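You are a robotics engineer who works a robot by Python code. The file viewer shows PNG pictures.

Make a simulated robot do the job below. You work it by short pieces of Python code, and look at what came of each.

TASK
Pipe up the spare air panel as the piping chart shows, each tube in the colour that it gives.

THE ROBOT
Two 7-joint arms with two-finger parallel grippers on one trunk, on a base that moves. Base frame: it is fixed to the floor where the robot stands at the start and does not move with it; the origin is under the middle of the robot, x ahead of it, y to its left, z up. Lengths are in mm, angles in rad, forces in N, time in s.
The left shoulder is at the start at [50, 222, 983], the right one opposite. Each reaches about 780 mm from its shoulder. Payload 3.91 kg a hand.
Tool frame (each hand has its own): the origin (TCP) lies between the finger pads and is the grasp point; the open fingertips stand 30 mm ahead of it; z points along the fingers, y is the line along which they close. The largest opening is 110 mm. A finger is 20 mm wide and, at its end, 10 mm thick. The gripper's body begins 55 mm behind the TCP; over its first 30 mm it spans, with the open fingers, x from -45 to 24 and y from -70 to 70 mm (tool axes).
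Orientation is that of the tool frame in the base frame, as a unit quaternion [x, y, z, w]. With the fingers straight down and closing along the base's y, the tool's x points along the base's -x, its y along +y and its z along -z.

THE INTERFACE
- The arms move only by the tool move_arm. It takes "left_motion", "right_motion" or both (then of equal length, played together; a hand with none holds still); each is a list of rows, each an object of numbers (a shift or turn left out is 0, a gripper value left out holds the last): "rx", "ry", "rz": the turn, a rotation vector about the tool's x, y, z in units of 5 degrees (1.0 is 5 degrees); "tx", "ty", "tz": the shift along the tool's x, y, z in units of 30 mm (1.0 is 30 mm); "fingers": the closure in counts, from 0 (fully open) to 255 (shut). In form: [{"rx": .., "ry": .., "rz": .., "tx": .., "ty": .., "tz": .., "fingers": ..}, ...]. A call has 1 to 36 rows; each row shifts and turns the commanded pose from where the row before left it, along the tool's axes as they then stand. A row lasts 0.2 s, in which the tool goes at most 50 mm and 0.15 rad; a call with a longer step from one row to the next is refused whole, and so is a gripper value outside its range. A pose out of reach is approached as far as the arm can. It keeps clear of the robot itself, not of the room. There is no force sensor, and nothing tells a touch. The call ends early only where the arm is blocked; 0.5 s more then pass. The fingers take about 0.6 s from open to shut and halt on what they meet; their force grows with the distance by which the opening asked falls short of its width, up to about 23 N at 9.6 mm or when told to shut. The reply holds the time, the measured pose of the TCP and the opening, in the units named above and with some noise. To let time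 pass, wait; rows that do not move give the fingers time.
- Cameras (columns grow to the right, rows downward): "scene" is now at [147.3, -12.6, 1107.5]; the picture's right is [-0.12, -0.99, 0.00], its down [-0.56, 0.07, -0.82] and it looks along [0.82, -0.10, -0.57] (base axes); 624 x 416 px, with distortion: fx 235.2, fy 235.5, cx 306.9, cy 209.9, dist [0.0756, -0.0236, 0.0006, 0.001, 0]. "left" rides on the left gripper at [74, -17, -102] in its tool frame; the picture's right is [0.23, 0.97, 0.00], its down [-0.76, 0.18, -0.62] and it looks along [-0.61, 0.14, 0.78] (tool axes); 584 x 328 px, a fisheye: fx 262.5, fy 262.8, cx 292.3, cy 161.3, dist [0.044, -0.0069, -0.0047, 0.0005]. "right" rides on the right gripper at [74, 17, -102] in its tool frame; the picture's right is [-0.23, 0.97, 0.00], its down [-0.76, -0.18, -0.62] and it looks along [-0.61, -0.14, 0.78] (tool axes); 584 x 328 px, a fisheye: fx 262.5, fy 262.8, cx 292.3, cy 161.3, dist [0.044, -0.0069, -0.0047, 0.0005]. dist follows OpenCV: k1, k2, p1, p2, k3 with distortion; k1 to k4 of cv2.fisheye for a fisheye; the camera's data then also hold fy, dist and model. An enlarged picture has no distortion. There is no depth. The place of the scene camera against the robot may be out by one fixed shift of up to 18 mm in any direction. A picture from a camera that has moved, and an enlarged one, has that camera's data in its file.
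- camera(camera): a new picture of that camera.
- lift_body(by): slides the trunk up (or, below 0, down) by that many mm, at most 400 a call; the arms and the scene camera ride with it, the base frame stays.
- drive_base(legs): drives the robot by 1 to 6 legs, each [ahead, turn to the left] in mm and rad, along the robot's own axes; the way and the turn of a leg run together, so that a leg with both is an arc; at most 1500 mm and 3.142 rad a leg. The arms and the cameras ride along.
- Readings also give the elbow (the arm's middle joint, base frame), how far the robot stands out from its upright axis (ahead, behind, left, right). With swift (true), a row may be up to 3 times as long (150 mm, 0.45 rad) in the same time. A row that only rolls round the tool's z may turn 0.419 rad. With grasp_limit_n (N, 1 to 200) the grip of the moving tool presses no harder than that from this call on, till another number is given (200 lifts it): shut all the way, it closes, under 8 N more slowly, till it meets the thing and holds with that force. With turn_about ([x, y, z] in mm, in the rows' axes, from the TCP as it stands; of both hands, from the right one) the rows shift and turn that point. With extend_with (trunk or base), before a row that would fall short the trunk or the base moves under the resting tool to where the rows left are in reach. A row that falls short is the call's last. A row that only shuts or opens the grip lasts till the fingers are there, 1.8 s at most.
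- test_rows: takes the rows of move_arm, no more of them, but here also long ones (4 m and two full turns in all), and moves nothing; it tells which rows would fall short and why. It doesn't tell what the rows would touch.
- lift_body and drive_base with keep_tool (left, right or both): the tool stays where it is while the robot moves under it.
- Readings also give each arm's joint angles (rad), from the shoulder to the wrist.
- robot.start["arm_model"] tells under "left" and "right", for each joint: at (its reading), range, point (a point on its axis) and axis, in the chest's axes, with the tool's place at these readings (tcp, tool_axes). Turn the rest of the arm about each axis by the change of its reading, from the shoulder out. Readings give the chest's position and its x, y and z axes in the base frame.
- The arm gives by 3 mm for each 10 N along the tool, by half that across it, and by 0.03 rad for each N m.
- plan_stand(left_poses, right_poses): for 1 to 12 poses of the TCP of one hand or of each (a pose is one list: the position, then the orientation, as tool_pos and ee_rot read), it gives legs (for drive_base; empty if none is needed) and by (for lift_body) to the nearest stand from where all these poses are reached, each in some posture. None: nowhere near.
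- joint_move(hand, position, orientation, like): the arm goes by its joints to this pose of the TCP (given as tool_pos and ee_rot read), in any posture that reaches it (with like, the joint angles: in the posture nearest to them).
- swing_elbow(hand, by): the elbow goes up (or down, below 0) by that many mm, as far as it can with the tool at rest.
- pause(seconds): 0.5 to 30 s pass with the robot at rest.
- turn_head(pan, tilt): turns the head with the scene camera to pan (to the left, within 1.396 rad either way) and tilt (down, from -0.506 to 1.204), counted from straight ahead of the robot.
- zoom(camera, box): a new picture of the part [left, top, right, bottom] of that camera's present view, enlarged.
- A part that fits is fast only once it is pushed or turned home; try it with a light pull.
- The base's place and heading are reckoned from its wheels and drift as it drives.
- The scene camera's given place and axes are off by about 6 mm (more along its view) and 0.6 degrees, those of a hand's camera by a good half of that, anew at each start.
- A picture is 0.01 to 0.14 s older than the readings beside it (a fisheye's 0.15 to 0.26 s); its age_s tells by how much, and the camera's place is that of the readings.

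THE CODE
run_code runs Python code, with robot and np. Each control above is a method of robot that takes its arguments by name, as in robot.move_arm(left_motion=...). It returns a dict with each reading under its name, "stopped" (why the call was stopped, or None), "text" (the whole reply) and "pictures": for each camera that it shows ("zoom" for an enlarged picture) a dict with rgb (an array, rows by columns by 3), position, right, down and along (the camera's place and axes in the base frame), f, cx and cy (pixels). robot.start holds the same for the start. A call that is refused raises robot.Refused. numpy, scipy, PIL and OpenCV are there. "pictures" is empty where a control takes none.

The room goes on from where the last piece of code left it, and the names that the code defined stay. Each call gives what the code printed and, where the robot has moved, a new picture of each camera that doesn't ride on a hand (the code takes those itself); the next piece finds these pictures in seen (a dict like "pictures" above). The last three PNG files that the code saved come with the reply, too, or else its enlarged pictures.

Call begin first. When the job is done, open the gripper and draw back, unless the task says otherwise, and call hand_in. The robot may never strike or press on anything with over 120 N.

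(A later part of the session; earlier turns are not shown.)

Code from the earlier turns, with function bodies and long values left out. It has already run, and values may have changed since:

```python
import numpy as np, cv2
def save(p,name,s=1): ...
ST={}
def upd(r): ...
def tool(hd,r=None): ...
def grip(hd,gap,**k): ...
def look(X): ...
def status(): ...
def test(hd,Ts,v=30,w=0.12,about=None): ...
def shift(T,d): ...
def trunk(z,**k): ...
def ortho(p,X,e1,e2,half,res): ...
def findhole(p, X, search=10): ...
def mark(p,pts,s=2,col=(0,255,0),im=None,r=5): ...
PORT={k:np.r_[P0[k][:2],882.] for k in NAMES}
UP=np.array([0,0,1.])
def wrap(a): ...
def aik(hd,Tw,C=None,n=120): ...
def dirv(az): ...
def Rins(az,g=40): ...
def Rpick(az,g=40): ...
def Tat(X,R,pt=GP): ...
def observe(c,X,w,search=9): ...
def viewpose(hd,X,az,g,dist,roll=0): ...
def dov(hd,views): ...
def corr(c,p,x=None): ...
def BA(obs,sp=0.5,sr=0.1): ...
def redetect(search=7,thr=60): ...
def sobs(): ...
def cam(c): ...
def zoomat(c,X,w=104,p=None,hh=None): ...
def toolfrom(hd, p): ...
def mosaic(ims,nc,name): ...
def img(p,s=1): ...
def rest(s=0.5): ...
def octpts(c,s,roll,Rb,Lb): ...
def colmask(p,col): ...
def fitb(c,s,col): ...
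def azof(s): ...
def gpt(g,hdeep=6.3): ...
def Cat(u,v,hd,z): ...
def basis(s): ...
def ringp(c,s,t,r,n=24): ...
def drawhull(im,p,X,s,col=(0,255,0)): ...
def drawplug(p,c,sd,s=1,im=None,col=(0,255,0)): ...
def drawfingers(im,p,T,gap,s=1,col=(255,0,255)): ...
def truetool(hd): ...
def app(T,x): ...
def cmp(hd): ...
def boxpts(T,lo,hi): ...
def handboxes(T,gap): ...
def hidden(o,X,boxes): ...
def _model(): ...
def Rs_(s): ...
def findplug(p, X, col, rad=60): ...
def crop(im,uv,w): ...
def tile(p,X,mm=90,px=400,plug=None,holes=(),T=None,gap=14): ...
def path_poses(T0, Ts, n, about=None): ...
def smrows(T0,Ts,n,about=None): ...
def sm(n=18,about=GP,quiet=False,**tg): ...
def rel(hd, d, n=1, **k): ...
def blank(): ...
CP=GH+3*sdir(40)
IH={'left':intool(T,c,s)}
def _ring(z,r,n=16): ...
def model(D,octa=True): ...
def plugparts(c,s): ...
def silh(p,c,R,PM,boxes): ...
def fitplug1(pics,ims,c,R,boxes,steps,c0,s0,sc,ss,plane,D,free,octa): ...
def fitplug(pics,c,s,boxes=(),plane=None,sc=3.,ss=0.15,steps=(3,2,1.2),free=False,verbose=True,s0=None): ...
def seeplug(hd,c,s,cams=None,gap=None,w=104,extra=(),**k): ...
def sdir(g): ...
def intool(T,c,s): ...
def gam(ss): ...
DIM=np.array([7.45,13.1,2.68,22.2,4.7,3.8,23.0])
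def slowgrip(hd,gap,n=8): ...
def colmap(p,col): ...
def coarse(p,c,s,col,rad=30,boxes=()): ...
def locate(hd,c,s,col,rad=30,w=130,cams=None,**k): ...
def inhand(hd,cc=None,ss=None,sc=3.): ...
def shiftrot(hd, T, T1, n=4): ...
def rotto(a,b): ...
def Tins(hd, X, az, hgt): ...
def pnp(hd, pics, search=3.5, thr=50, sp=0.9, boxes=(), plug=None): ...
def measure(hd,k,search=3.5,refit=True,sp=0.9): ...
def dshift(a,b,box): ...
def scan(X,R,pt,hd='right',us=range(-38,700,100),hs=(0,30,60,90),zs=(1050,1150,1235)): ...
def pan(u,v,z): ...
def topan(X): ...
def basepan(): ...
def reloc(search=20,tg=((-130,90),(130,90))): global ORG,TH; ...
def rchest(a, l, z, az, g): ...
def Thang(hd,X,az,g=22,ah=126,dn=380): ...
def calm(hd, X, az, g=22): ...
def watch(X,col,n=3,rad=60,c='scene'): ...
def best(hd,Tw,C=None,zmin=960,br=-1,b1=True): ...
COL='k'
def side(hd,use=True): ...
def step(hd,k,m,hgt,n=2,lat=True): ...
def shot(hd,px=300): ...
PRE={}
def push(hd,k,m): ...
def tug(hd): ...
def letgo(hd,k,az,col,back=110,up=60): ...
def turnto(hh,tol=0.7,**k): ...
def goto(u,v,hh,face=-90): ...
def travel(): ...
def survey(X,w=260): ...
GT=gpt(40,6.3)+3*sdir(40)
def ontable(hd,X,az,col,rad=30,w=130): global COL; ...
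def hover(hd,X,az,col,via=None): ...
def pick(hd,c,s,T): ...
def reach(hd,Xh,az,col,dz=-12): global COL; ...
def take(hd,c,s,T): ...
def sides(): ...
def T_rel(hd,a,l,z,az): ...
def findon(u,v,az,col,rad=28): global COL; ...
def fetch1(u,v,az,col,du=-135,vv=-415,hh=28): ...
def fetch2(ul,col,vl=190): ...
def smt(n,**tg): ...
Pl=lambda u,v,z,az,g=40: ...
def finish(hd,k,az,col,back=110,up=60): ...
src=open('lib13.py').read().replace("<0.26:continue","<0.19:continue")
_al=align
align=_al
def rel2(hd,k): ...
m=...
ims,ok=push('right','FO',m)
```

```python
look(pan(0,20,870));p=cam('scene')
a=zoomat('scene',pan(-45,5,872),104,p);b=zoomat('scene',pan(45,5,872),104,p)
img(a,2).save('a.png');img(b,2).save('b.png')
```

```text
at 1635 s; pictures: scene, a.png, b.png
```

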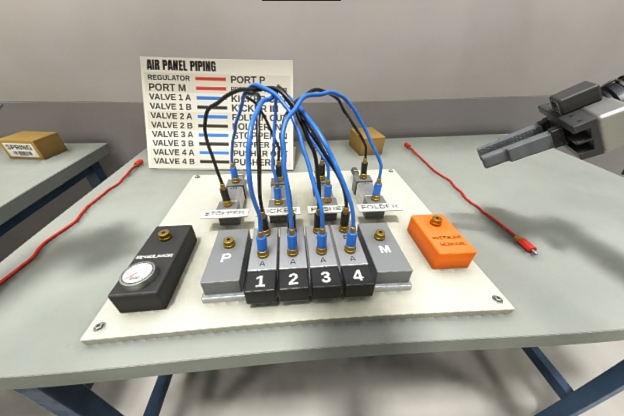

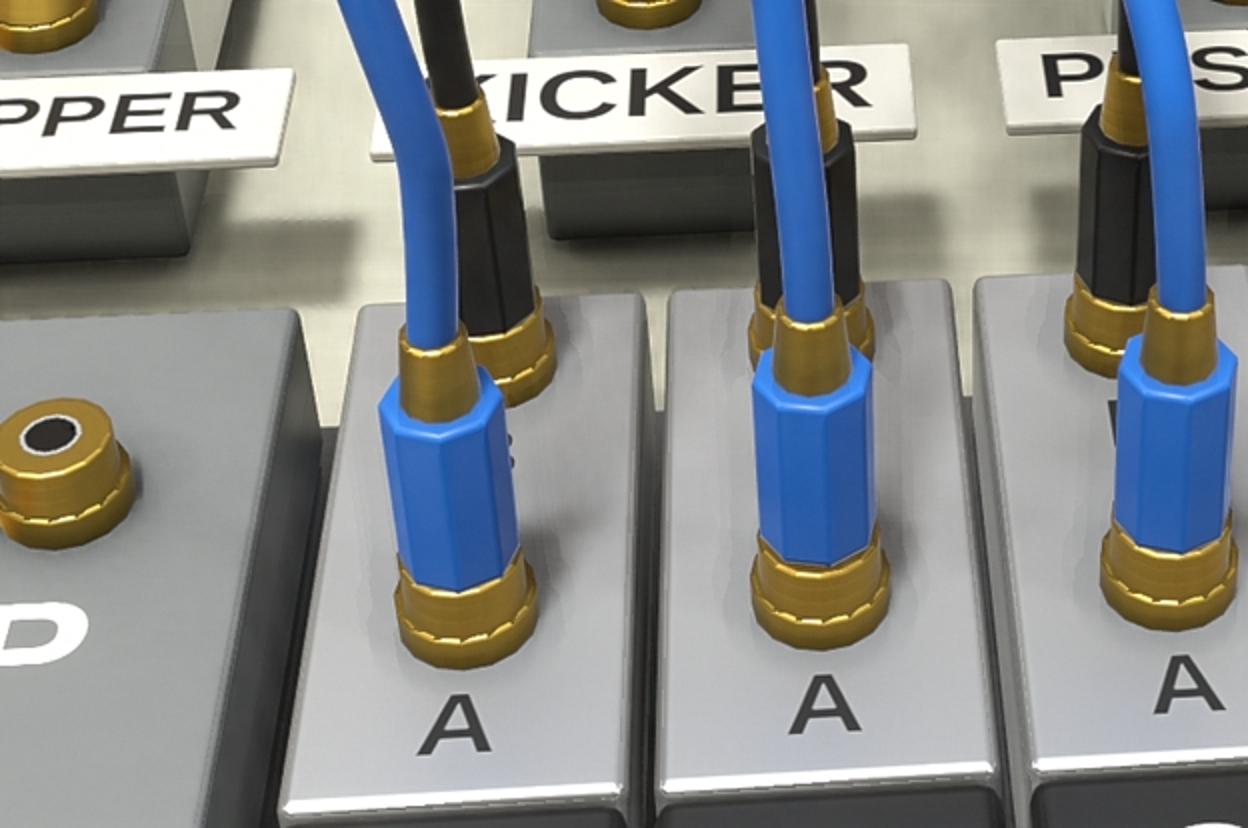

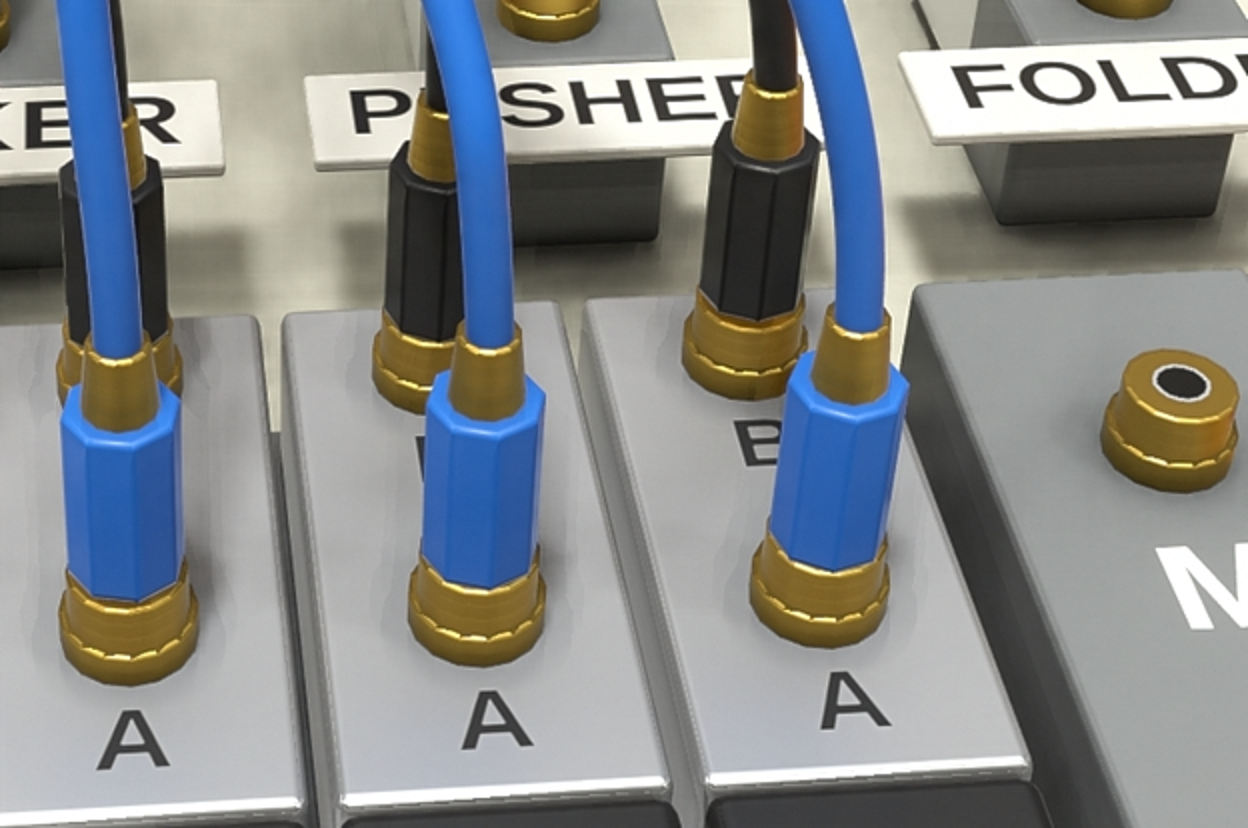

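```python
ims=[]
for k in('SO','KO','PO','FO','SI','KI','PI','FI'):
    z=zoomat('scene',PORT[k]+UP*5,104,p);ims.append(tile(z,PORT[k]+UP*5,50,300))
mosaic(ims,4,'m.png')
```

```text
at 1635 s; pictures: m.png
```

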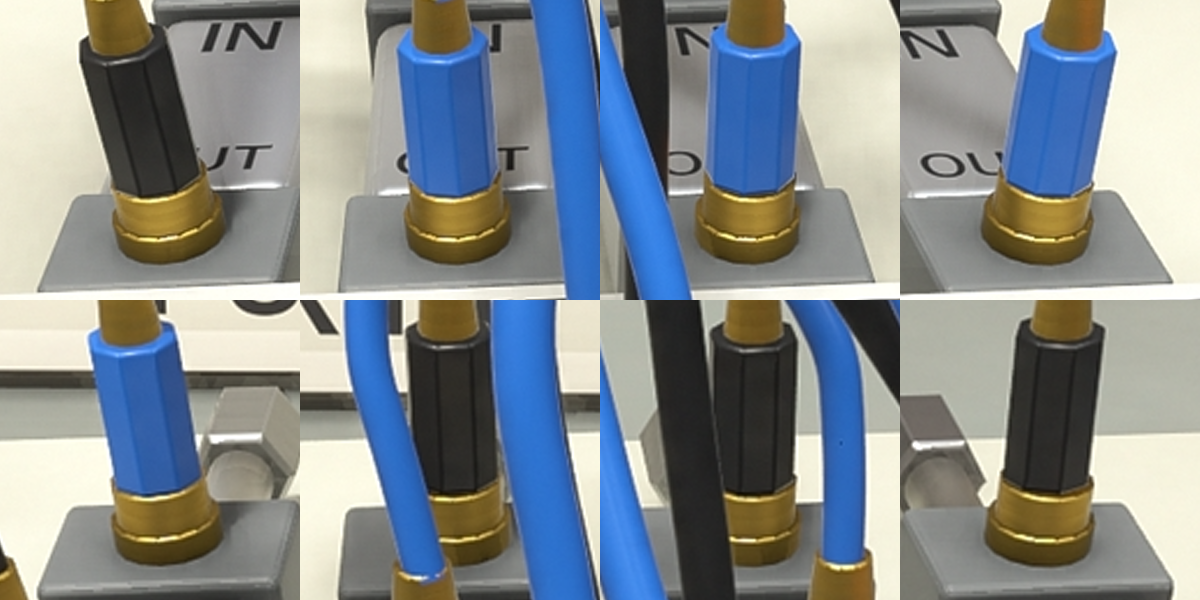

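```python
def reseat(hd,k,az,col,pre=None,dz=6.5):
    global COL;COL=col
    IH[hd]=(CP+sdir(40)*1.5,sdir(40));Tg=Tins(hd,PORT[k],az,-9.1);grip(hd,28)
    if pre and not smt(20,**{hd:pre}):return []
    if not smt(14,**{hd:shift(Tg,-dirv(az)*45+UP*12)}):return []
    smt(10,**{hd:Tg});rest();c0=PORT[k]+UP*13.2
    for i in range(2):
        c,s,pics,T=locate(hd,c0,-UP,col,6,110,cams=[hd],sc=1.0,ss=0.02);cc,ss=intool(T,c,s);d=cc-IH[hd][0]
        if abs(d[1]-0.3)<0.6 and np.linalg.norm(d)<2:break
        if np.linalg.norm(d)>6:return [tile(pics[0],c,60,300,(c,s))]
        rel(hd,T[:3,:3]@(d-[0,0.3,0]),2);rest()
    ims=[tile(pics[0],c,60,300,(c,s))];print('gap',grip(hd,0));rest();ims.append(shot(hd))
    z0=ST[hd+'_tool_pos'][2];rel(hd,[0,0,-dz],3);rest();print('sank',z0-ST[hd+'_tool_pos'][2]);ims.append(shot(hd))
    rel(hd,[0,0,dz-2],2);ims.append(letgo(hd,k,az,col,back=35 if abs(az)<30 else 110,up=15 if abs(az)<30 else 50));return ims
trunk(1210,keep_tool='both')
ims=reseat('right','4B',82,'k',pre=[Pl(230,25,950,80)]);mosaic(ims,4,'m.png')
```

```text
trunk None [114.0, -5.1, 1205.7]
right err [ 1.452  0.808 -2.133] 0.21 q [1.115, 1.241, -1.307, 1.71, 2.049, -1.073, -1.178]
right err [-0.838  1.168  3.04 ] 0.38 q [1.056, 0.955, -1.405, 1.716, 1.801, -0.862, -0.942]
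right err [-0.735 -0.242 -2.36 ] 0.4 q [1.098, 0.833, -1.473, 1.695, 1.717, -0.817, -0.819]
coarse [ 1.127 -0.68  -0.701] 0 [1.29]
plug [ 555.197 -132.659  879.319] [-0.005  0.008 -1.   ] inl 0.53 
 in tool [-1.003  0.518 26.778] gamma 39.2 side 0.4
gap 13.5
sank 1.3999999999999773
at 1657 s; pictures: scene, m.png
```

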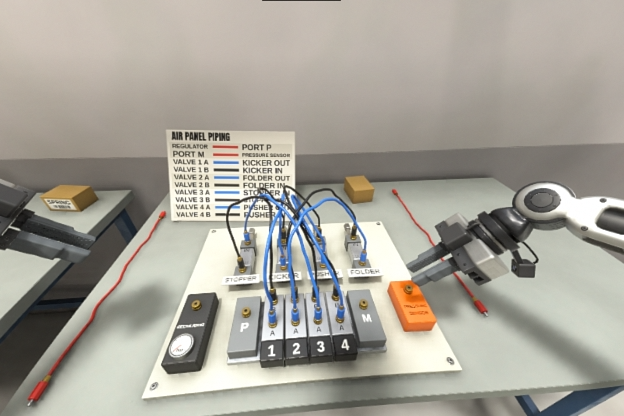

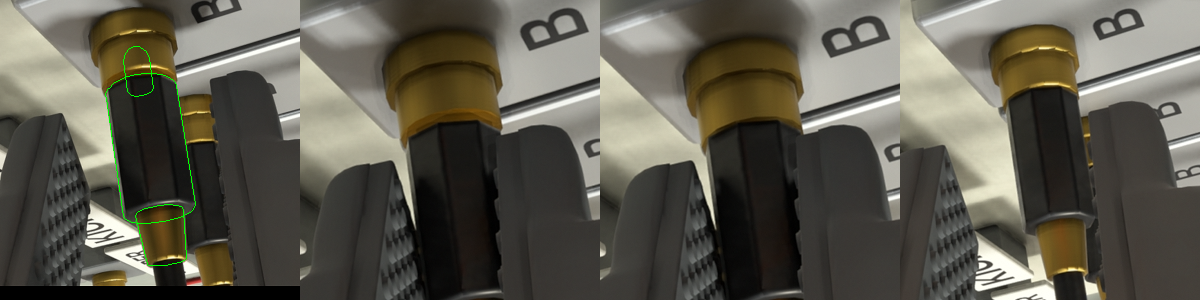

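```python
smt(14,right=Pl(320,20,1100,70))
smt(20,left=[Pl(-200,-70,1020,-85),Pl(-20,-70,990,-72)])
ims=reseat('left','2A',-5,'b',pre=[Pl(-5,-70,950,-40),Pl(-22,-60,915,-5)]);mosaic(ims,4,'m.png')
```

```text
right err [ 0.239 -2.017 -0.533] 0.43 q [1.344, 1.415, -1.129, 1.653, 2.138, -1.408, -0.997]
left err [-0.908  0.519  0.367] 0.39 q [1.508, 0.771, -1.717, 2.347, 1.093, -0.829, 0.497]
left err [ 0.232  0.586 -1.133] 0.38 q [1.044, 0.267, -1.689, 2.231, 0.316, -1.869, 1.751]
left err [-0.734 -1.651 -0.327] 0.31 q [1.025, 0.302, -1.74, 2.183, 0.272, -1.778, 1.763]
left err [1.567 2.466 0.373] 0.66 q [1.04, 0.312, -1.695, 2.037, 0.305, -1.639, 1.684]
coarse [-0.192  1.192 -0.542] 0 [1.45]
plug [512.528 -37.569 878.797] [-0.002  0.004 -1.   ] inl 0.59 
 in tool [-3.736  2.658 25.93 ] gamma 39.7 side 0.4
coarse [-0.387  1.101 -1.073] 0 [1.5]
plug [511.874 -37.555 878.408] [ 0.017  0.004 -1.   ] inl 0.52 
 in tool [-0.39  -0.727 25.121] gamma 38.7 side 0.6
gap 13.8
sank 2.0
at 1685 s; pictures: scene, m.png
```

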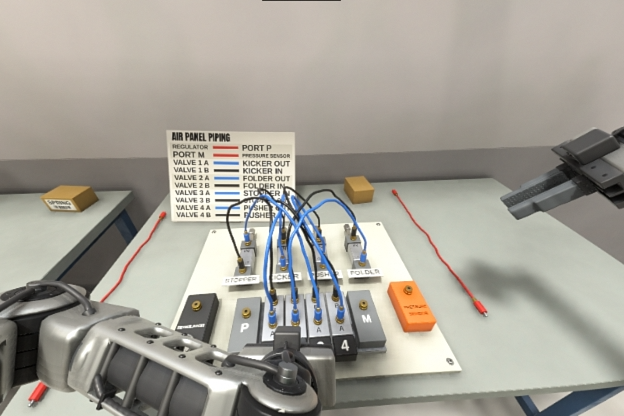

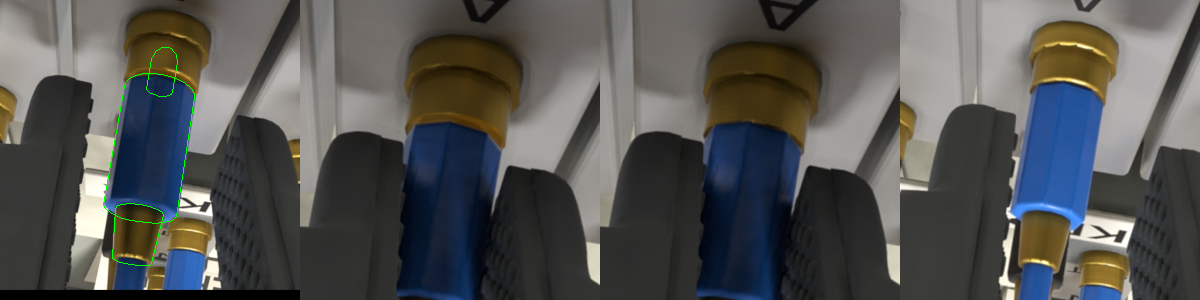

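```python
def tug(hd):
    zs=ST[hd+'_tool_pos'][2];rel(hd,[0,0,PRE[hd]+2.0],3);rest();print('  pull moved',round(ST[hd+'_tool_pos'][2]-zs,1));im=shot(hd)
    rel(hd,[0,0,-2.0-6],3);rest();rel(hd,[0,0,5.0],2);PRE[hd]=0;return im
smt(16,left=[Pl(-10,-70,950,-35),Pl(-20,-70,990,-72)]) and smt(20,left=[Pl(-200,-70,1020,-85),Pl(-290,0,1100,-70)])
trunk(1236);smt(18,left=rchest(400,250,1260,-50,40),right=rchest(400,-250,1260,50,40))
fetch1(404,27,180,'r',du=-25,vv=-412,hh=36)
```

```text
left err [-1.208  1.119 -0.633] 0.12 q [1.525, 0.77, -1.761, 2.339, 1.075, -0.794, 0.503]
left err [-0.673 -0.986  2.367] 0.44 q [1.709, 1.503, -1.538, 1.983, 2.119, -1.196, -0.771]
trunk None [114.0, -5.7, 1233.2]
left err [-0.881  0.551 -0.529] 0.34 q [1.963, 1.374, -1.326, 2.018, 2.023, -1.4, -0.099]
right err [ 0.656  1.043 -0.729] 0.53 q [1.599, 1.361, -0.92, 2.018, 1.983, -1.47, -0.094]
base [ 367.3 -408.8   35.4]
scene 1.57 [406.389  29.232 808.784] 180.1
every row is in reach
right err [-0.122  1.448 -0.772] 0.35 q [0.995, 0.874, -1.459, 1.129, 2.016, -1.717, 0.791]
score 1.55 pan [406.043  29.862 808.763] az 179.8
score 1.55 pan [405.428  30.32  808.709] az 179.9
(array([-12.422,   0.107,  32.791]), array([ 0.641, -0.002,  0.768])) [0.927, 0.834, -1.459, 1.08, 1.998, -1.653, 0.75]
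gap 13.5 13.5
right in hand [-3.609  0.446 26.763] gamma 38.2
at 1727 s; pictures: scene, m.png
```

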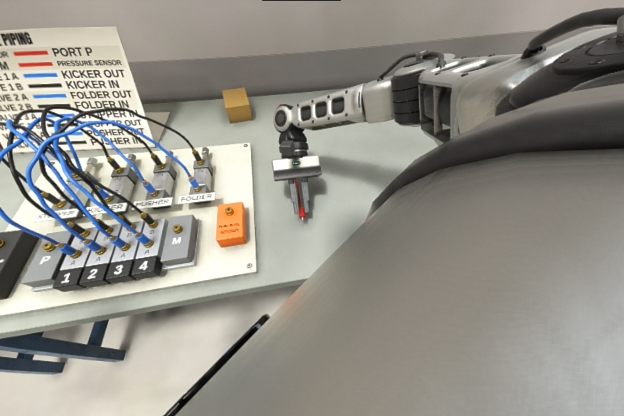

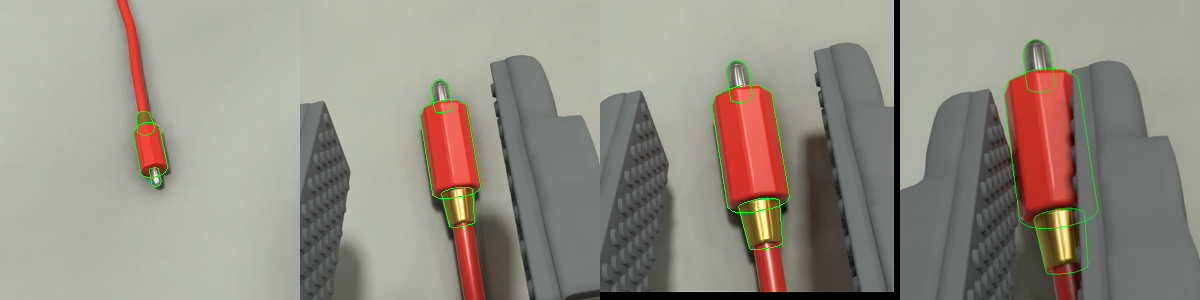

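```python
o=fetch2(480,'r',du=60)
```

```text
[[-1.704 -7.792  0.064  1.254]
 [-1.704 -7.792  0.064  1.255]]
coarse [ 1.063 -7.484  0.719] [2.5, 2.5] [1.61, 1.25]
plug [ 595.757 -520.375  931.489] [-0.004  0.01  -1.   ] inl 0.62 
 in tool [-77.268  -1.629  85.518] gamma 40.6 side -0.0
coarse [-0.332  0.199 -0.875] 0 [1.67]
plug [ 595.061 -519.459  932.365] [ 0.009 -0.011 -1.   ] inl 0.9 
 in tool [-0.498  0.145 23.747] gamma 38.7 side -0.1
at 1771 s; pictures: scene, m.png
```

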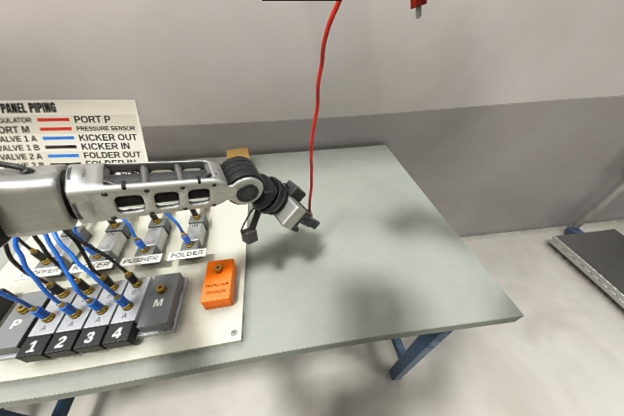

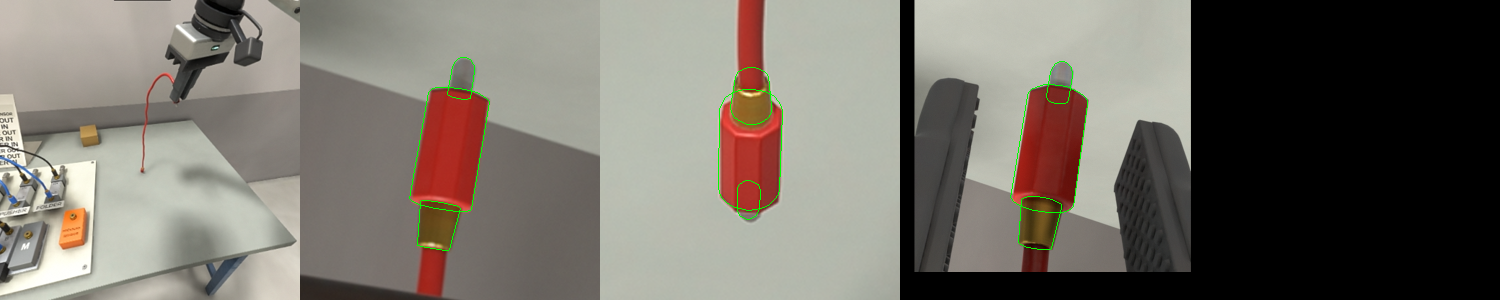

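```python
ims=[take('left',*o)]+sides();mosaic(ims,5,'a.png')
goto(110,-414,0);reloc(tg=((-175,30),(180,30)));look(pan(150,50,950))
print(best('left',Tins('left',PORT['M'],8,-15)),best('right',Tins('right',PORT['PS'],65,-15)))
smt(18,left=Tins('left',pan(135,-60,864),-75,220),right=Tins('right',pan(350,20,864),72,270)) and \
smt(24,left=[Tins('left',pan(150,-65,864),-60,110),Tins('left',pan(145,-60,864),-35,55),Tins('left',pan(128,-25,864),8,30)],right=Tins('right',pan(350,50,864),70,170))
rest(1);status();save(cam('left'),'r.png')
```

```text
gap 13.9
left in hand [-1.761  0.341 26.538] gamma 39.3
left two views [-1.266  0.241 25.602] 38.7 own [-1.761  0.341 26.538] 39.3
right two views [-4.634  0.109 28.894] 41.3 own [-3.609  0.446 26.763] 38.2
base [ 108.5 -412.4    0.1]
reloc [-1.354 -1.894 -0.006] n 4 inl 4
reloc [-0.001  0.002 -0.   ] n 4 inl 4
base [ 109.1 -410.5    0.5]
(array([ 1.259,  0.092, -1.964,  1.743,  0.538, -1.509,  2.043]), 0.49, array([ 444.333,   66.85 , 1141.926])) (array([ 1.037,  0.964, -1.585,  1.766,  1.492, -0.512, -0.471]), 0.75, array([ 283.955, -611.486, 1145.623]))
left err [ 0.     0.603 -0.095] 0.12 q [1.669, 0.661, -1.553, 2.222, 1.492, -0.932, 0.3]
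right err [-0.7   -0.563  0.959] 0.54 q [1.358, 1.337, -1.075, 1.878, 2.073, -1.306, -0.712]
left err [ 1.057 -1.595  0.505] 0.48 q [1.03, 0.145, -1.672, 1.934, 0.367, -1.815, 1.84]
right err [-0.496 -0.199 -0.341] 0.54 q [1.189, 1.293, -1.196, 1.808, 1.995, -1.077, -0.838]
left [ 466.5 -189.   935. ] z [ 0.62   0.039 -0.783] x [-0.782 -0.052 -0.621] gap 13.7 q [1.031, 0.145, -1.672, 1.934, 0.365, -1.815, 1.84] el [417.6, 81.7, 1085.4]
right [ 535.7 -436.2 1075.4] z [ 0.262  0.609 -0.749] x [-0.309 -0.682 -0.663] gap 13.4 q [1.189, 1.293, -1.196, 1.81, 1.995, -1.077, -0.838] el [216.1, -654.1, 1208.7]
base [101.2, -144.2, -0.06] chest [99.8, -145.2, 1240.2] trunk [-482.0, 0.0] clock 1806.4
at 1806 s; pictures: scene, a.png, r.png
```

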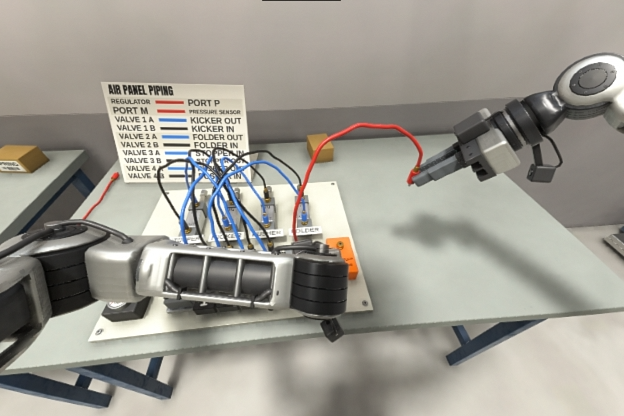

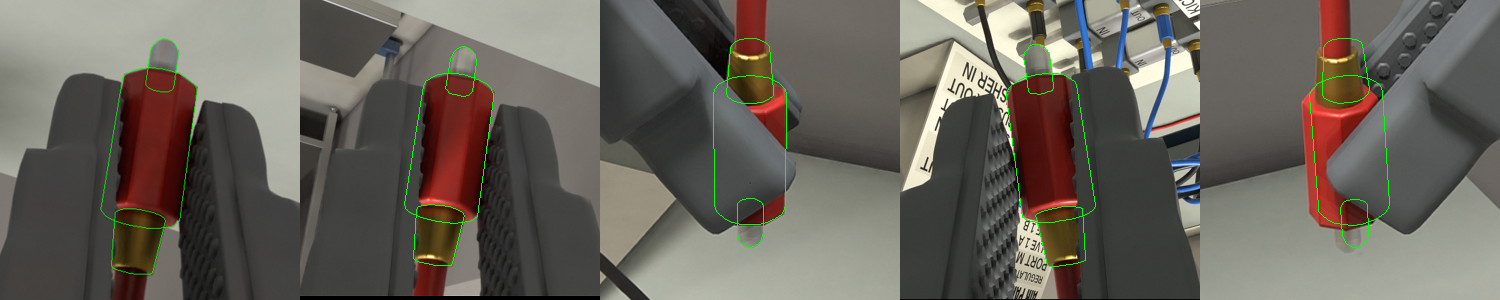

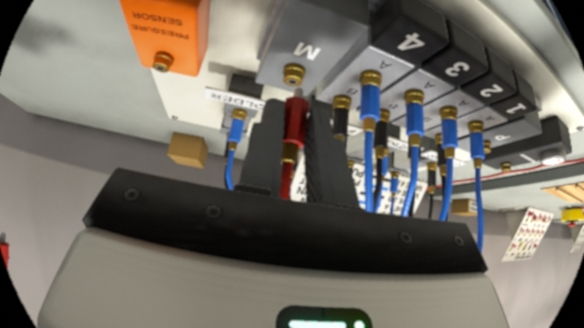

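```python
smt(10,left=Tins('left',PORT['M'],8,18));rest(1)
ok=finish('left','M',8,'r',back=45,up=20)
if ok:
    smt(16,left=[Pl(150,-70,960,-35),Pl(140,-75,1010,-72)]) and smt(22,left=[Pl(120,-75,1150,-80),Pl(0,-40,1200,-75)])
    smt(14,right=Tins('right',pan(290,30,864),88,260));rest(1)
    i1=side('right',False);i2=side('right',False);mosaic([i.resize((450,450)) for i in i1],2,'a.png')
```

```text
left err [-1.682  1.236  0.42 ] 0.26 q [1.054, 0.164, -1.66, 1.805, 0.372, -1.686, 1.784]
 in hand moved [ 0.073 -0.008  0.044] dgamma 0.6
 pnp ['M', 'M'] [-0.047 -2.37  -0.516] [-0.065  0.034 -0.092] rms 0.94
 tip-port [-2.057 -0.301  9.491] tilt [ 0.177 -0.156] target seen True
 in hand moved [ 0.034 -0.026  0.023] dgamma 0.3
 pnp ['M', 'M'] [ 0.008 -1.141 -0.232] [-0.03   0.015 -0.044] rms 0.45
 tip-port [ 0.088 -0.505  5.322] tilt [ 0.137 -0.192] target seen True
  cmd 5 depth 2.9
  wiggled, depth 3.6
  cmd 9 depth 5.8
  cmd 12 depth 7.8
  cmd 15 depth 9.5
  pull moved 0.2
left err [0.235 0.291 0.667] 0.25 q [1.573, 0.63, -1.836, 2.278, 1.03, -0.749, 0.59]
left err [-0.314 -0.406 -0.933] 0.43 q [1.923, 1.112, -1.511, 2.147, 2.089, -1.115, -0.271]
right err [ 1.16   0.74  -0.541] 0.25 q [1.377, 1.105, -1.105, 1.761, 2.086, -1.396, -0.855]
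right two views [-5.235 -0.128 29.4  ] 41.2 own [-4.634  0.109 28.894] 41.3
right two views [-5.255 -0.102 29.436] 41.1 own [-4.634  0.109 28.894] 41.3
at 1843 s; pictures: scene, m.png, a.png
```

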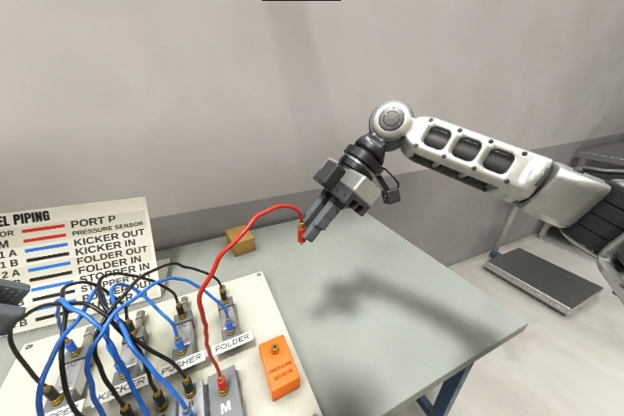

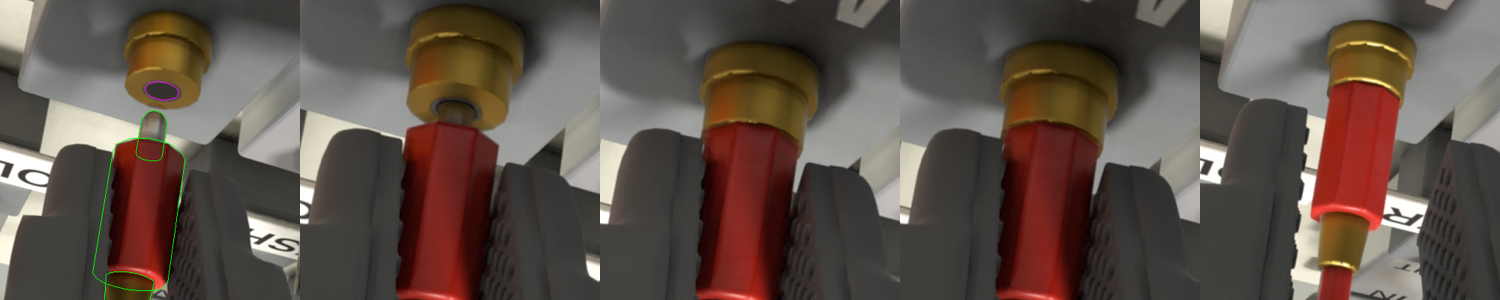

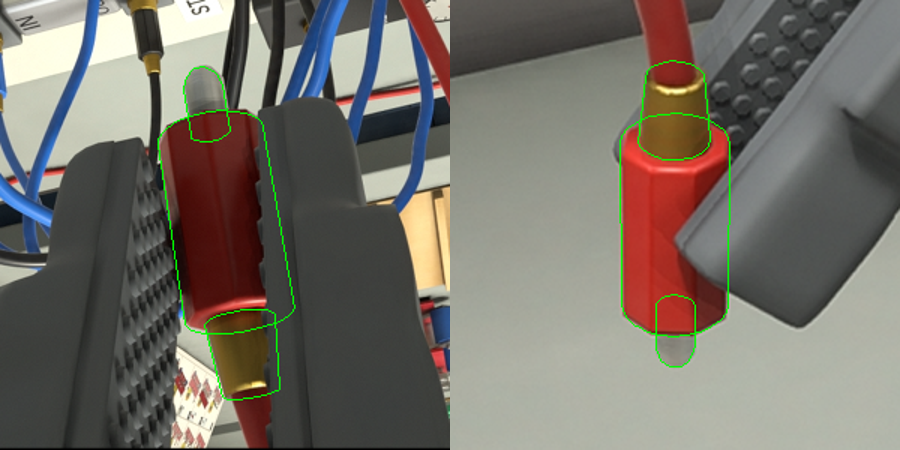

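```python
side('right');look(pan(200,50,900))
smt(22,right=[Tins('right',pan(290,40,864),75,90),Tins('right',PORT['PS'],70,25)]);rest(1)
finish('right','PS',70,'r',back=100,up=60)
```

```text
right two views [-5.231 -0.101 29.438] 41.2 own [-4.634  0.109 28.894] 41.3
right err [-3.207  1.13  -0.243] 0.23 q [0.997, 0.984, -1.396, 1.792, 1.592, -0.7, -0.606]
 in hand moved [0.276 0.058 0.174] dgamma 0.3
 pnp ['PS', 'PS'] [0.209 0.495 0.582] [ 0.045 -0.026  0.003] rms 0.38
 tip-port [-1.777  0.345  8.905] tilt [-0.102  0.132] target seen True
 in hand moved [-0.054  0.011 -0.031] dgamma 0.3
 pnp ['PS', 'PS'] [-0.221  0.606  0.459] [ 0.04  -0.011  0.021] rms 0.38
 tip-port [0.034 0.488 5.561] tilt [-0.142  0.119] target seen True
  cmd 5 depth 3.3
  cmd 9 depth 5.0
  cmd 12 depth 8.2
  cmd 15 depth 9.8
  pull moved 0.3
at 1869 s; pictures: scene, m.png
```

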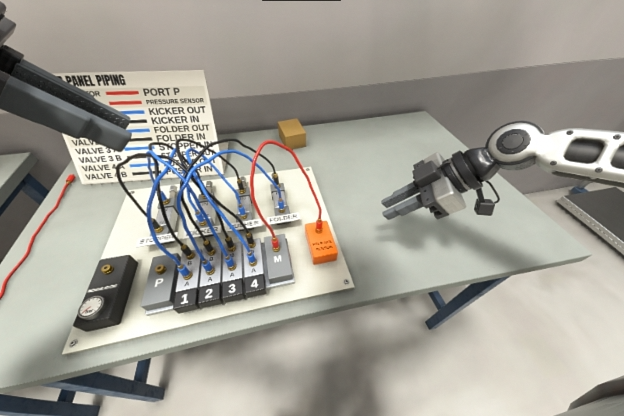

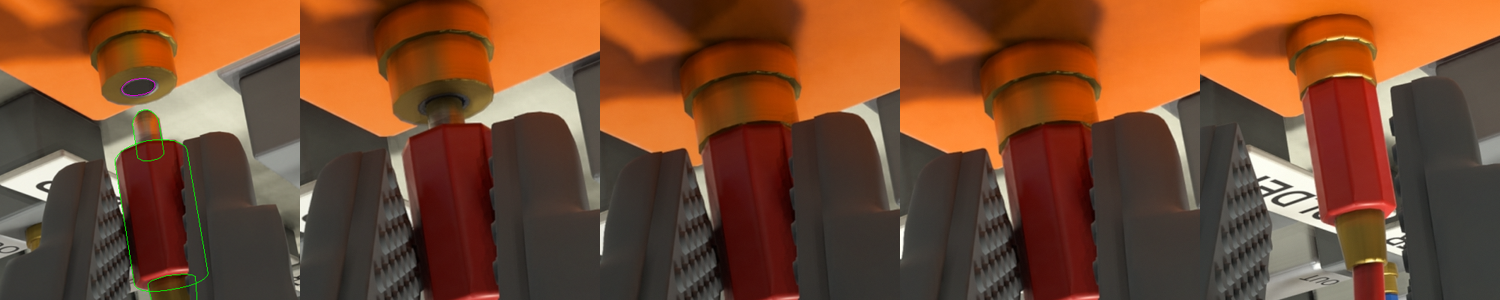

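```python
smt(20,left=rchest(400,250,1260,-50,40),right=[shift(tool('right'),UP*200),rchest(400,-250,1260,50,40)])
Xr=pan(-469,-69,809)
for u in(-330,-380,-430):print(u,[(hh,(best('left',Tat(Xr,Rpick(180),GT),Cat(u,-420,hh,1236),b1=False,zmin=930) or [0,0])[1]) for hh in(0,-10,-20,-30)])
goto(-370,-420,-18,face=90)
X,az,im=findon(-469,-69,180,'r',40);im.save('m.png')
```

```text
left err [0.8   1.632 0.071] 0.23 q [2.019, 1.393, -1.405, 2.032, 2.03, -1.375, -0.12]
right err [-1.651 -0.219 -0.429] 0.08 q [1.487, 1.339, -0.805, 2.03, 1.95, -1.491, -0.07]
-330 [(0, 0.38), (-10, 0.47), (-20, 0.55), (-30, 0.63)]
-380 [(0, 0.37), (-10, 0.48), (-20, 0.57), (-30, 0.63)]
-430 [(0, 0.3), (-10, 0.47), (-20, 0.57), (-30, 0.65)]
base [-367.9 -423.2  -17.6]
scene 1.63 [-474.571  -68.535  808.743] 180.9
at 1889 s; pictures: scene, m.png
```

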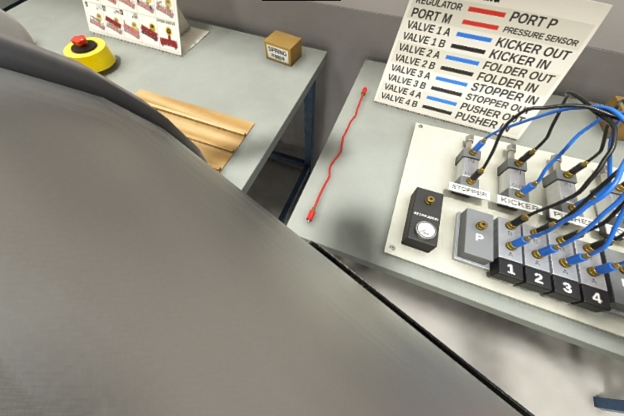

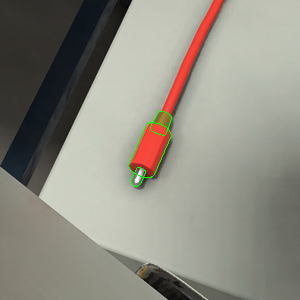

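```python
Ta=Tat(X+UP*220+dirv(0)*60,Rins(-20,-10));Tb=Tat(X+UP*45-dirv(az)*10,Rpick(az),GT);t=test('left',[Ta,Tb]);print(t)
if 'every' in t:
    ims,o=hover('left',X,az,'r',[Ta])
    if o and o[3]>0.95 and abs(intool(o[2],o[0],o[1])[0][1])<3: ims.append(pick('left',*o[:3]))
    mosaic(ims,4,'m.png')
```

```text
every row is in reach
left err [-0.171 -0.611  1.187] 0.31 q [1.25, 0.716, -1.915, 1.326, 2.154, -1.545, 0.785]
score 1.51 pan [-475.968  -65.509  808.458] az 181.0
score 1.51 pan [-475.512  -66.113  808.393] az 181.0
(array([-13.099,  -0.4  ,  35.427]), array([0.641, 0.006, 0.767])) [1.183, 0.668, -1.939, 1.244, 2.15, -1.489, 0.735]
gap 13.5 13.5
left in hand [-4.747  0.681 30.168] gamma 40.4
at 1905 s; pictures: scene, m.png
```

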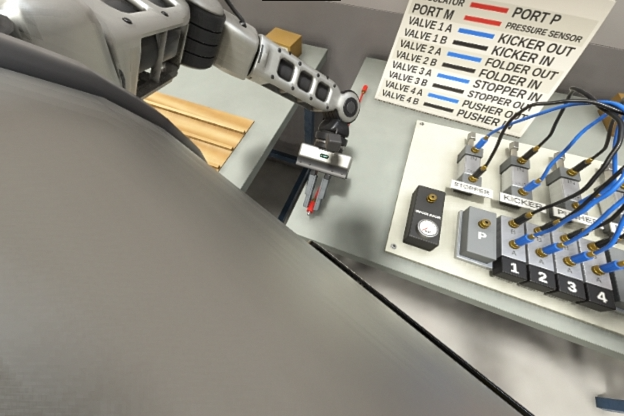

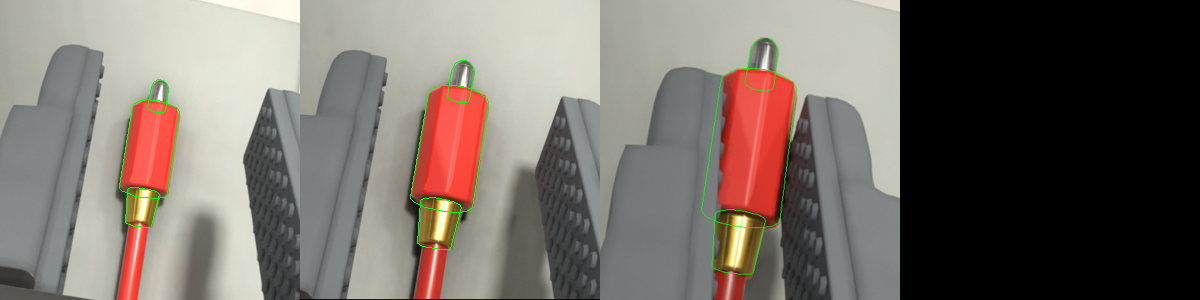

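```python
rel('left',[0,0,-30],6);rest();slowgrip('left',22,3);rel('left',[0,0,-2.2],2);rest();print(grip('left',0));rel('left',[0,0,32],5);rest()
IH['left']=(GT+[0.5,0,1],sdir(40));inhand('left').save('m.png')
```

```text
13.6
left in hand [-3.568  0.633 29.758] gamma 39.8
at 1912 s; pictures: scene, m.png
```

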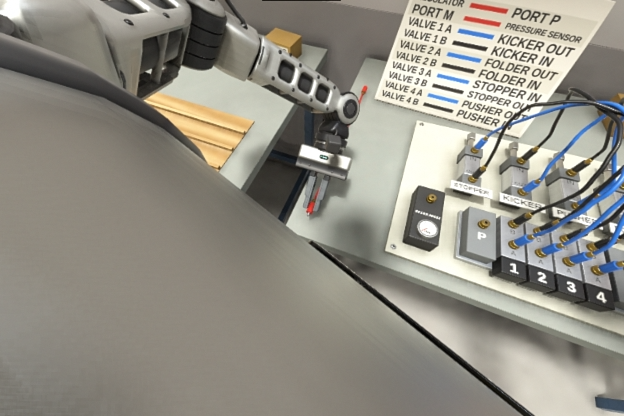

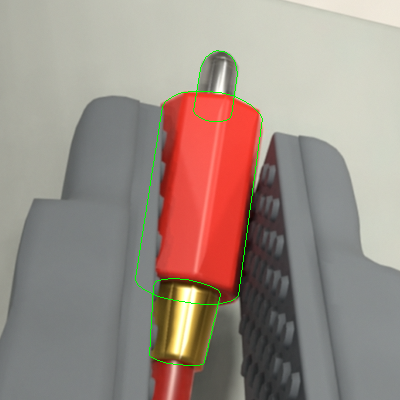

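```python
ok=smt(20,left=[shift(tool('left'),UP*120),Tat(pan(-465,40,1050),Rins(-12,-5))])
turnto(3,2.5,keep_tool='left')
ok=ok and smt(30,left=Thang('left',pan(-425,160,802+22-8),-20));rest(1);look(pan(-420,150,950));im=img(cam('scene')).resize((450,300)).crop((75,0,375,300))
rel('left',[0,0,36],30);Xh=pan(-405,70,940)
ok=ok and smt(24,left=[shift(tool('left'),UP*80),Thang('left',Xh,-50)])
if ok:
    ims,o=reach('right',Xh,65,'r');mosaic([im]+ims,5,'m.png')
```

```text
left err [ 0.381  1.265 -1.756] 0.5 q [1.794, 0.953, -1.754, 1.897, 1.763, -1.576, 1.038]
left err [-0.908 -0.37   0.054] 0.28 q [1.995, 0.611, -1.552, 1.827, 1.688, -1.48, 0.859]
left err [-0.26  -0.917  0.054] 0.06 q [2.108, 0.71, -1.302, 1.669, 2.011, -1.731, 0.222]
[[-5.549 -7.846 -4.931  1.205]
 [-5.549 -7.846 -4.931  1.193]]
coarse [ 0.197 -9.076 -7.521] [3.2, 3.2] [1.75, 1.21]
plug [619.57  328.482 921.98 ] [ 0.004  0.009 -1.   ] inl 0.57 
 in tool [-60.803  -5.224  81.425] gamma 39.2 side 0.1
coarse [-1.557  1.074 -0.167] 0 [1.75]
plug [616.518 327.654 923.161] [-0.005 -0.001 -1.   ] inl 0.86 
 in tool [-1.541  0.686 22.08 ] gamma 41.1 side 0.1
at 1954 s; pictures: scene, m.png
```

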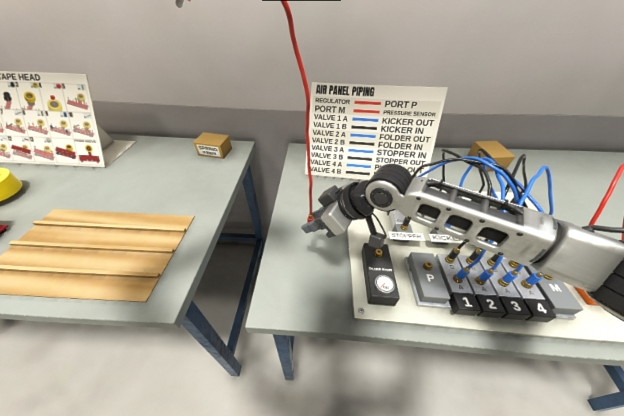

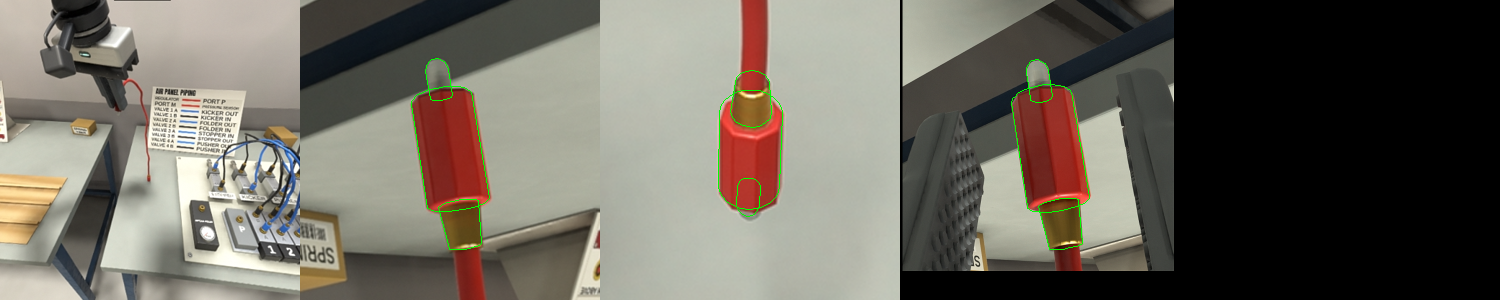

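```python
ims=[take('right',*o)]+sides();mosaic(ims,5,'a.png')
goto(-110,-414,0,face=90);reloc(tg=((-175,30),));look(pan(-150,50,950))
print(best('right',Tins('right',PORT['P'],-8,-15)),best('left',Tins('left',PORT['REG'],-65,-15)))
smt(18,right=Tins('right',pan(-135,-60,864),75,220),left=Tins('left',pan(-350,20,864),-72,270)) and \
smt(24,right=[Tins('right',pan(-150,-65,864),60,110),Tins('right',pan(-145,-60,864),35,55),Tins('right',pan(-128,-25,864),-8,30)],left=Tins('left',pan(-350,50,864),-70,170))
rest(1);status();save(cam('right'),'r.png')
```

```text
gap 13.5
right in hand [-0.583  0.439 24.16 ] gamma 41.6
left two views [-3.218  0.401 32.024] 50.2 own [-3.568  0.633 29.758] 39.8
right two views [-2.333 -0.33  27.953] 41.8 own [-0.583  0.439 24.16 ] 41.6
base [ -99.9 -413.7    1.6]
reloc [3.662 0.374 0.004] n 2 inl 2
reloc [ 0.04  -0.003  0.   ] n 2 inl 2
base [-101.1 -416.9    1.4]
(array([ 1.321,  0.068, -2.048,  1.758,  0.552, -1.519,  2.157]), 0.47, array([ 440.501, -169.725, 1156.042])) (array([ 0.615,  0.899, -1.069,  1.717,  1.567, -0.618, -0.782]), 0.8, array([ 300.566,  504.566, 1081.559]))
right err [-0.147  0.204  0.226] 0.23 q [1.25, 0.654, -1.122, 2.26, 1.34, -1.213, 0.262]
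left err [ 1.928 -0.728  0.474] 0.24 q [1.428, 1.353, -1.211, 1.826, 2.239, -1.187, -0.869]
right err [ 0.189  0.407 -0.174] 0.27 q [0.7, 0.14, -1.407, 1.944, -0.016, -1.911, 1.525]
left err [-1.726 -0.5   -1.226] 0.51 q [1.267, 1.274, -1.333, 1.721, 2.21, -0.991, -1.061]
left [ 587.9  309.2 1075.6] z [ 0.209 -0.737 -0.643] x [-0.176  0.618 -0.766] gap 13.5 q [1.267, 1.274, -1.333, 1.721, 2.21, -0.991, -1.061] el [283.3, 561.2, 1209.9]
right [485.   70.4 935.6] z [ 0.652 -0.13  -0.747] x [-0.732  0.146 -0.665] gap 13.5 q [0.7, 0.14, -1.407, 1.944, -0.016, -1.911, 1.525] el [345.1, -182.9, 1014.6]
base [112.2, 64.6, -0.04] chest [112.1, 66.8, 1238.0] trunk [-481.0, 2.0] clock 1988.2
at 1988 s; pictures: scene, a.png, r.png
```

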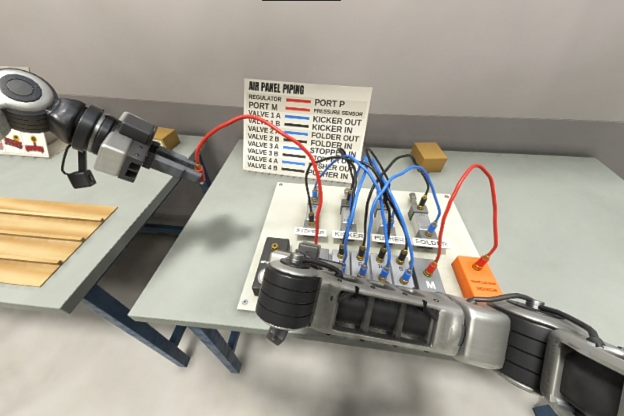

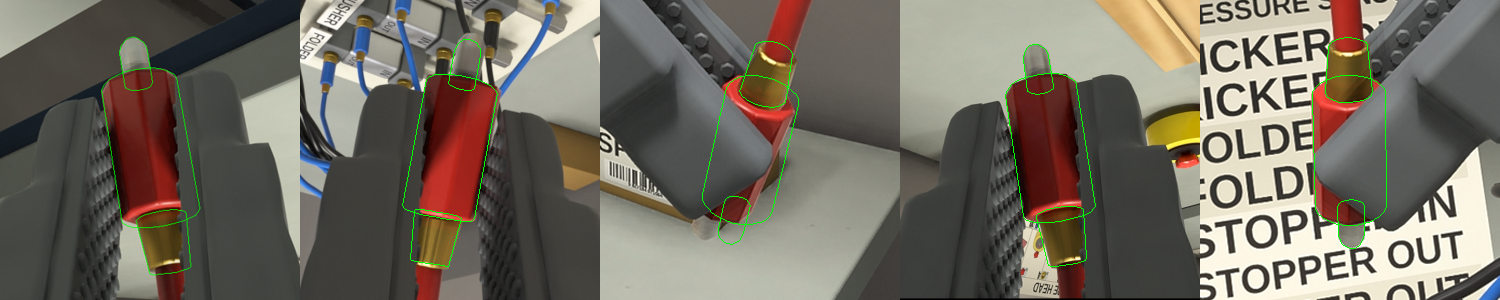

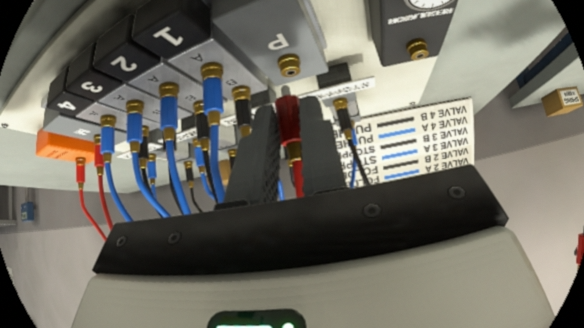

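```python
r=upd(robot.swing_elbow(hand='right',by=80))
smt(10,right=Tins('right',PORT['P'],-8,18));rest(1)
ok=finish('right','P',-8,'r',back=45,up=20)
p=cam('left');T=toolfrom('left',p);img(zoomat('left',app(T,IH['left'][0]),110)).save('a.png')
```

```text
right err [-0.339  1.485  1.93 ] 0.46 q [1.086, 0.176, -1.714, 1.833, 0.356, -1.717, 1.862]
 in hand moved [0.139 0.103 0.096] dgamma 0.1
 pnp ['P', 'P'] [-0.085  0.093 -0.119] [0.005 0.009 0.002] rms 0.14
 tip-port [ 0.14  -0.104 10.17 ] tilt [0.309 0.035] target seen True
 in hand moved [-0.005  0.044  0.003] dgamma 0.3
 pnp ['P', 'P'] [0.259 0.605 0.052] [ 0.012 -0.009  0.027] rms 0.26
 tip-port [-0.196 -0.153  5.89 ] tilt [ 0.35  -0.029] target seen True
  cmd 5 depth 3.7
  cmd 9 depth 6.0
  cmd 12 depth 7.6
  cmd 15 depth 9.4
  pull moved -0.6
at 2011 s; pictures: scene, m.png, a.png
```

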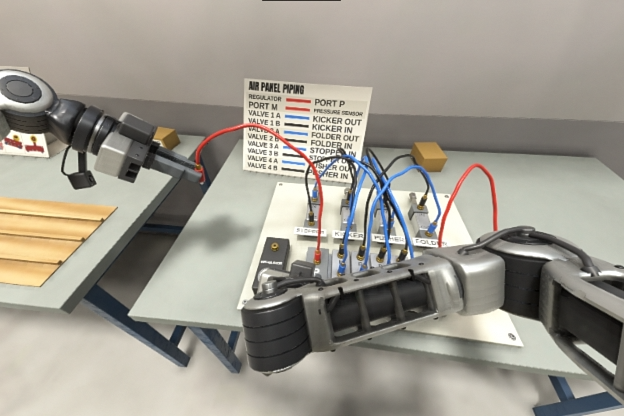

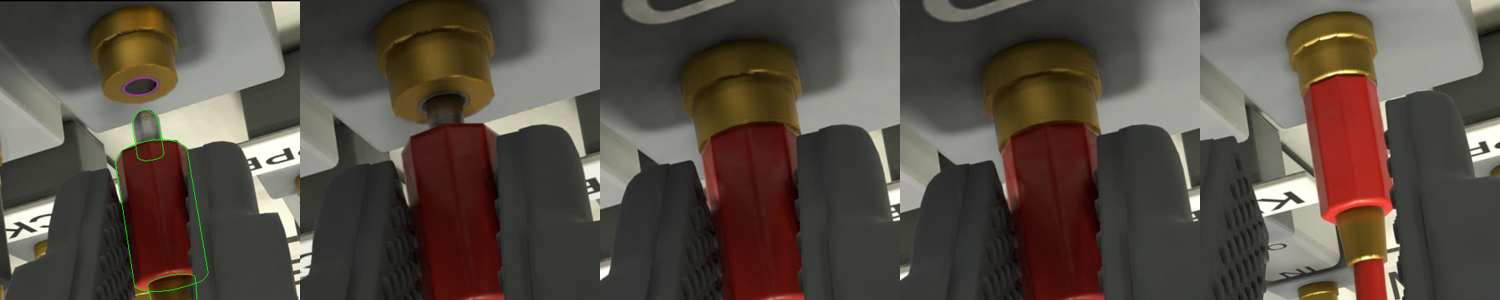

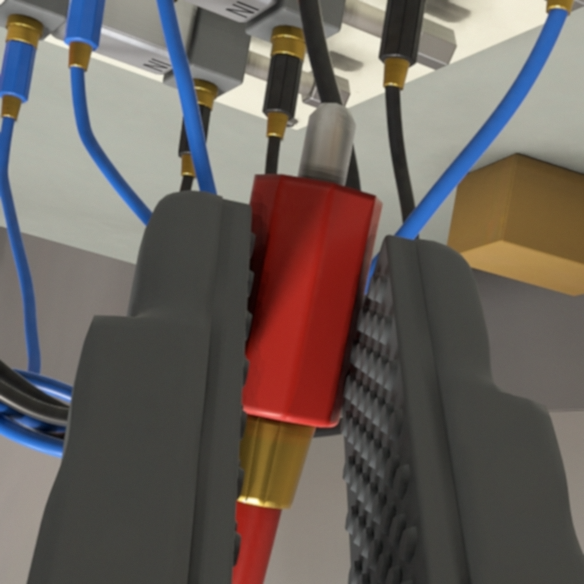

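```python
smt(16,right=[Pl(-150,-70,960,35),Pl(-140,-80,1010,72)]) and smt(22,right=[Pl(-120,-80,1160,80),Pl(40,-40,1230,75)])
IH['left']=(np.array([-2.5,0.4,30]),sdir(61))
smt(14,left=Tins('left',pan(-290,30,864),-85,260));rest(1)
COL='r';side('left');i1=side('left');mosaic([i.resize((450,450)) for i in i1],2,'a.png');blank()
```

```text
right err [ 2.116  0.275 -0.533] 0.27 q [1.607, 0.646, -1.868, 2.311, 0.976, -0.75, 0.677]
right err [0.843 0.167 0.267] 0.18 q [2.032, 1.218, -1.518, 2.087, 2.194, -1.243, -0.34]
left err [0.331 0.969 0.088] 0.21 q [1.328, 1.175, -1.229, 1.705, 2.429, -1.152, -1.155]
left two views [-1.174  0.048 29.276] 59.3 own [-2.5  0.4 30. ] 61.0
left two views [-1.15   0.035 29.186] 59.3 own [-1.174  0.048 29.276] 59.3
at 2027 s; pictures: scene, a.png, m.png
```

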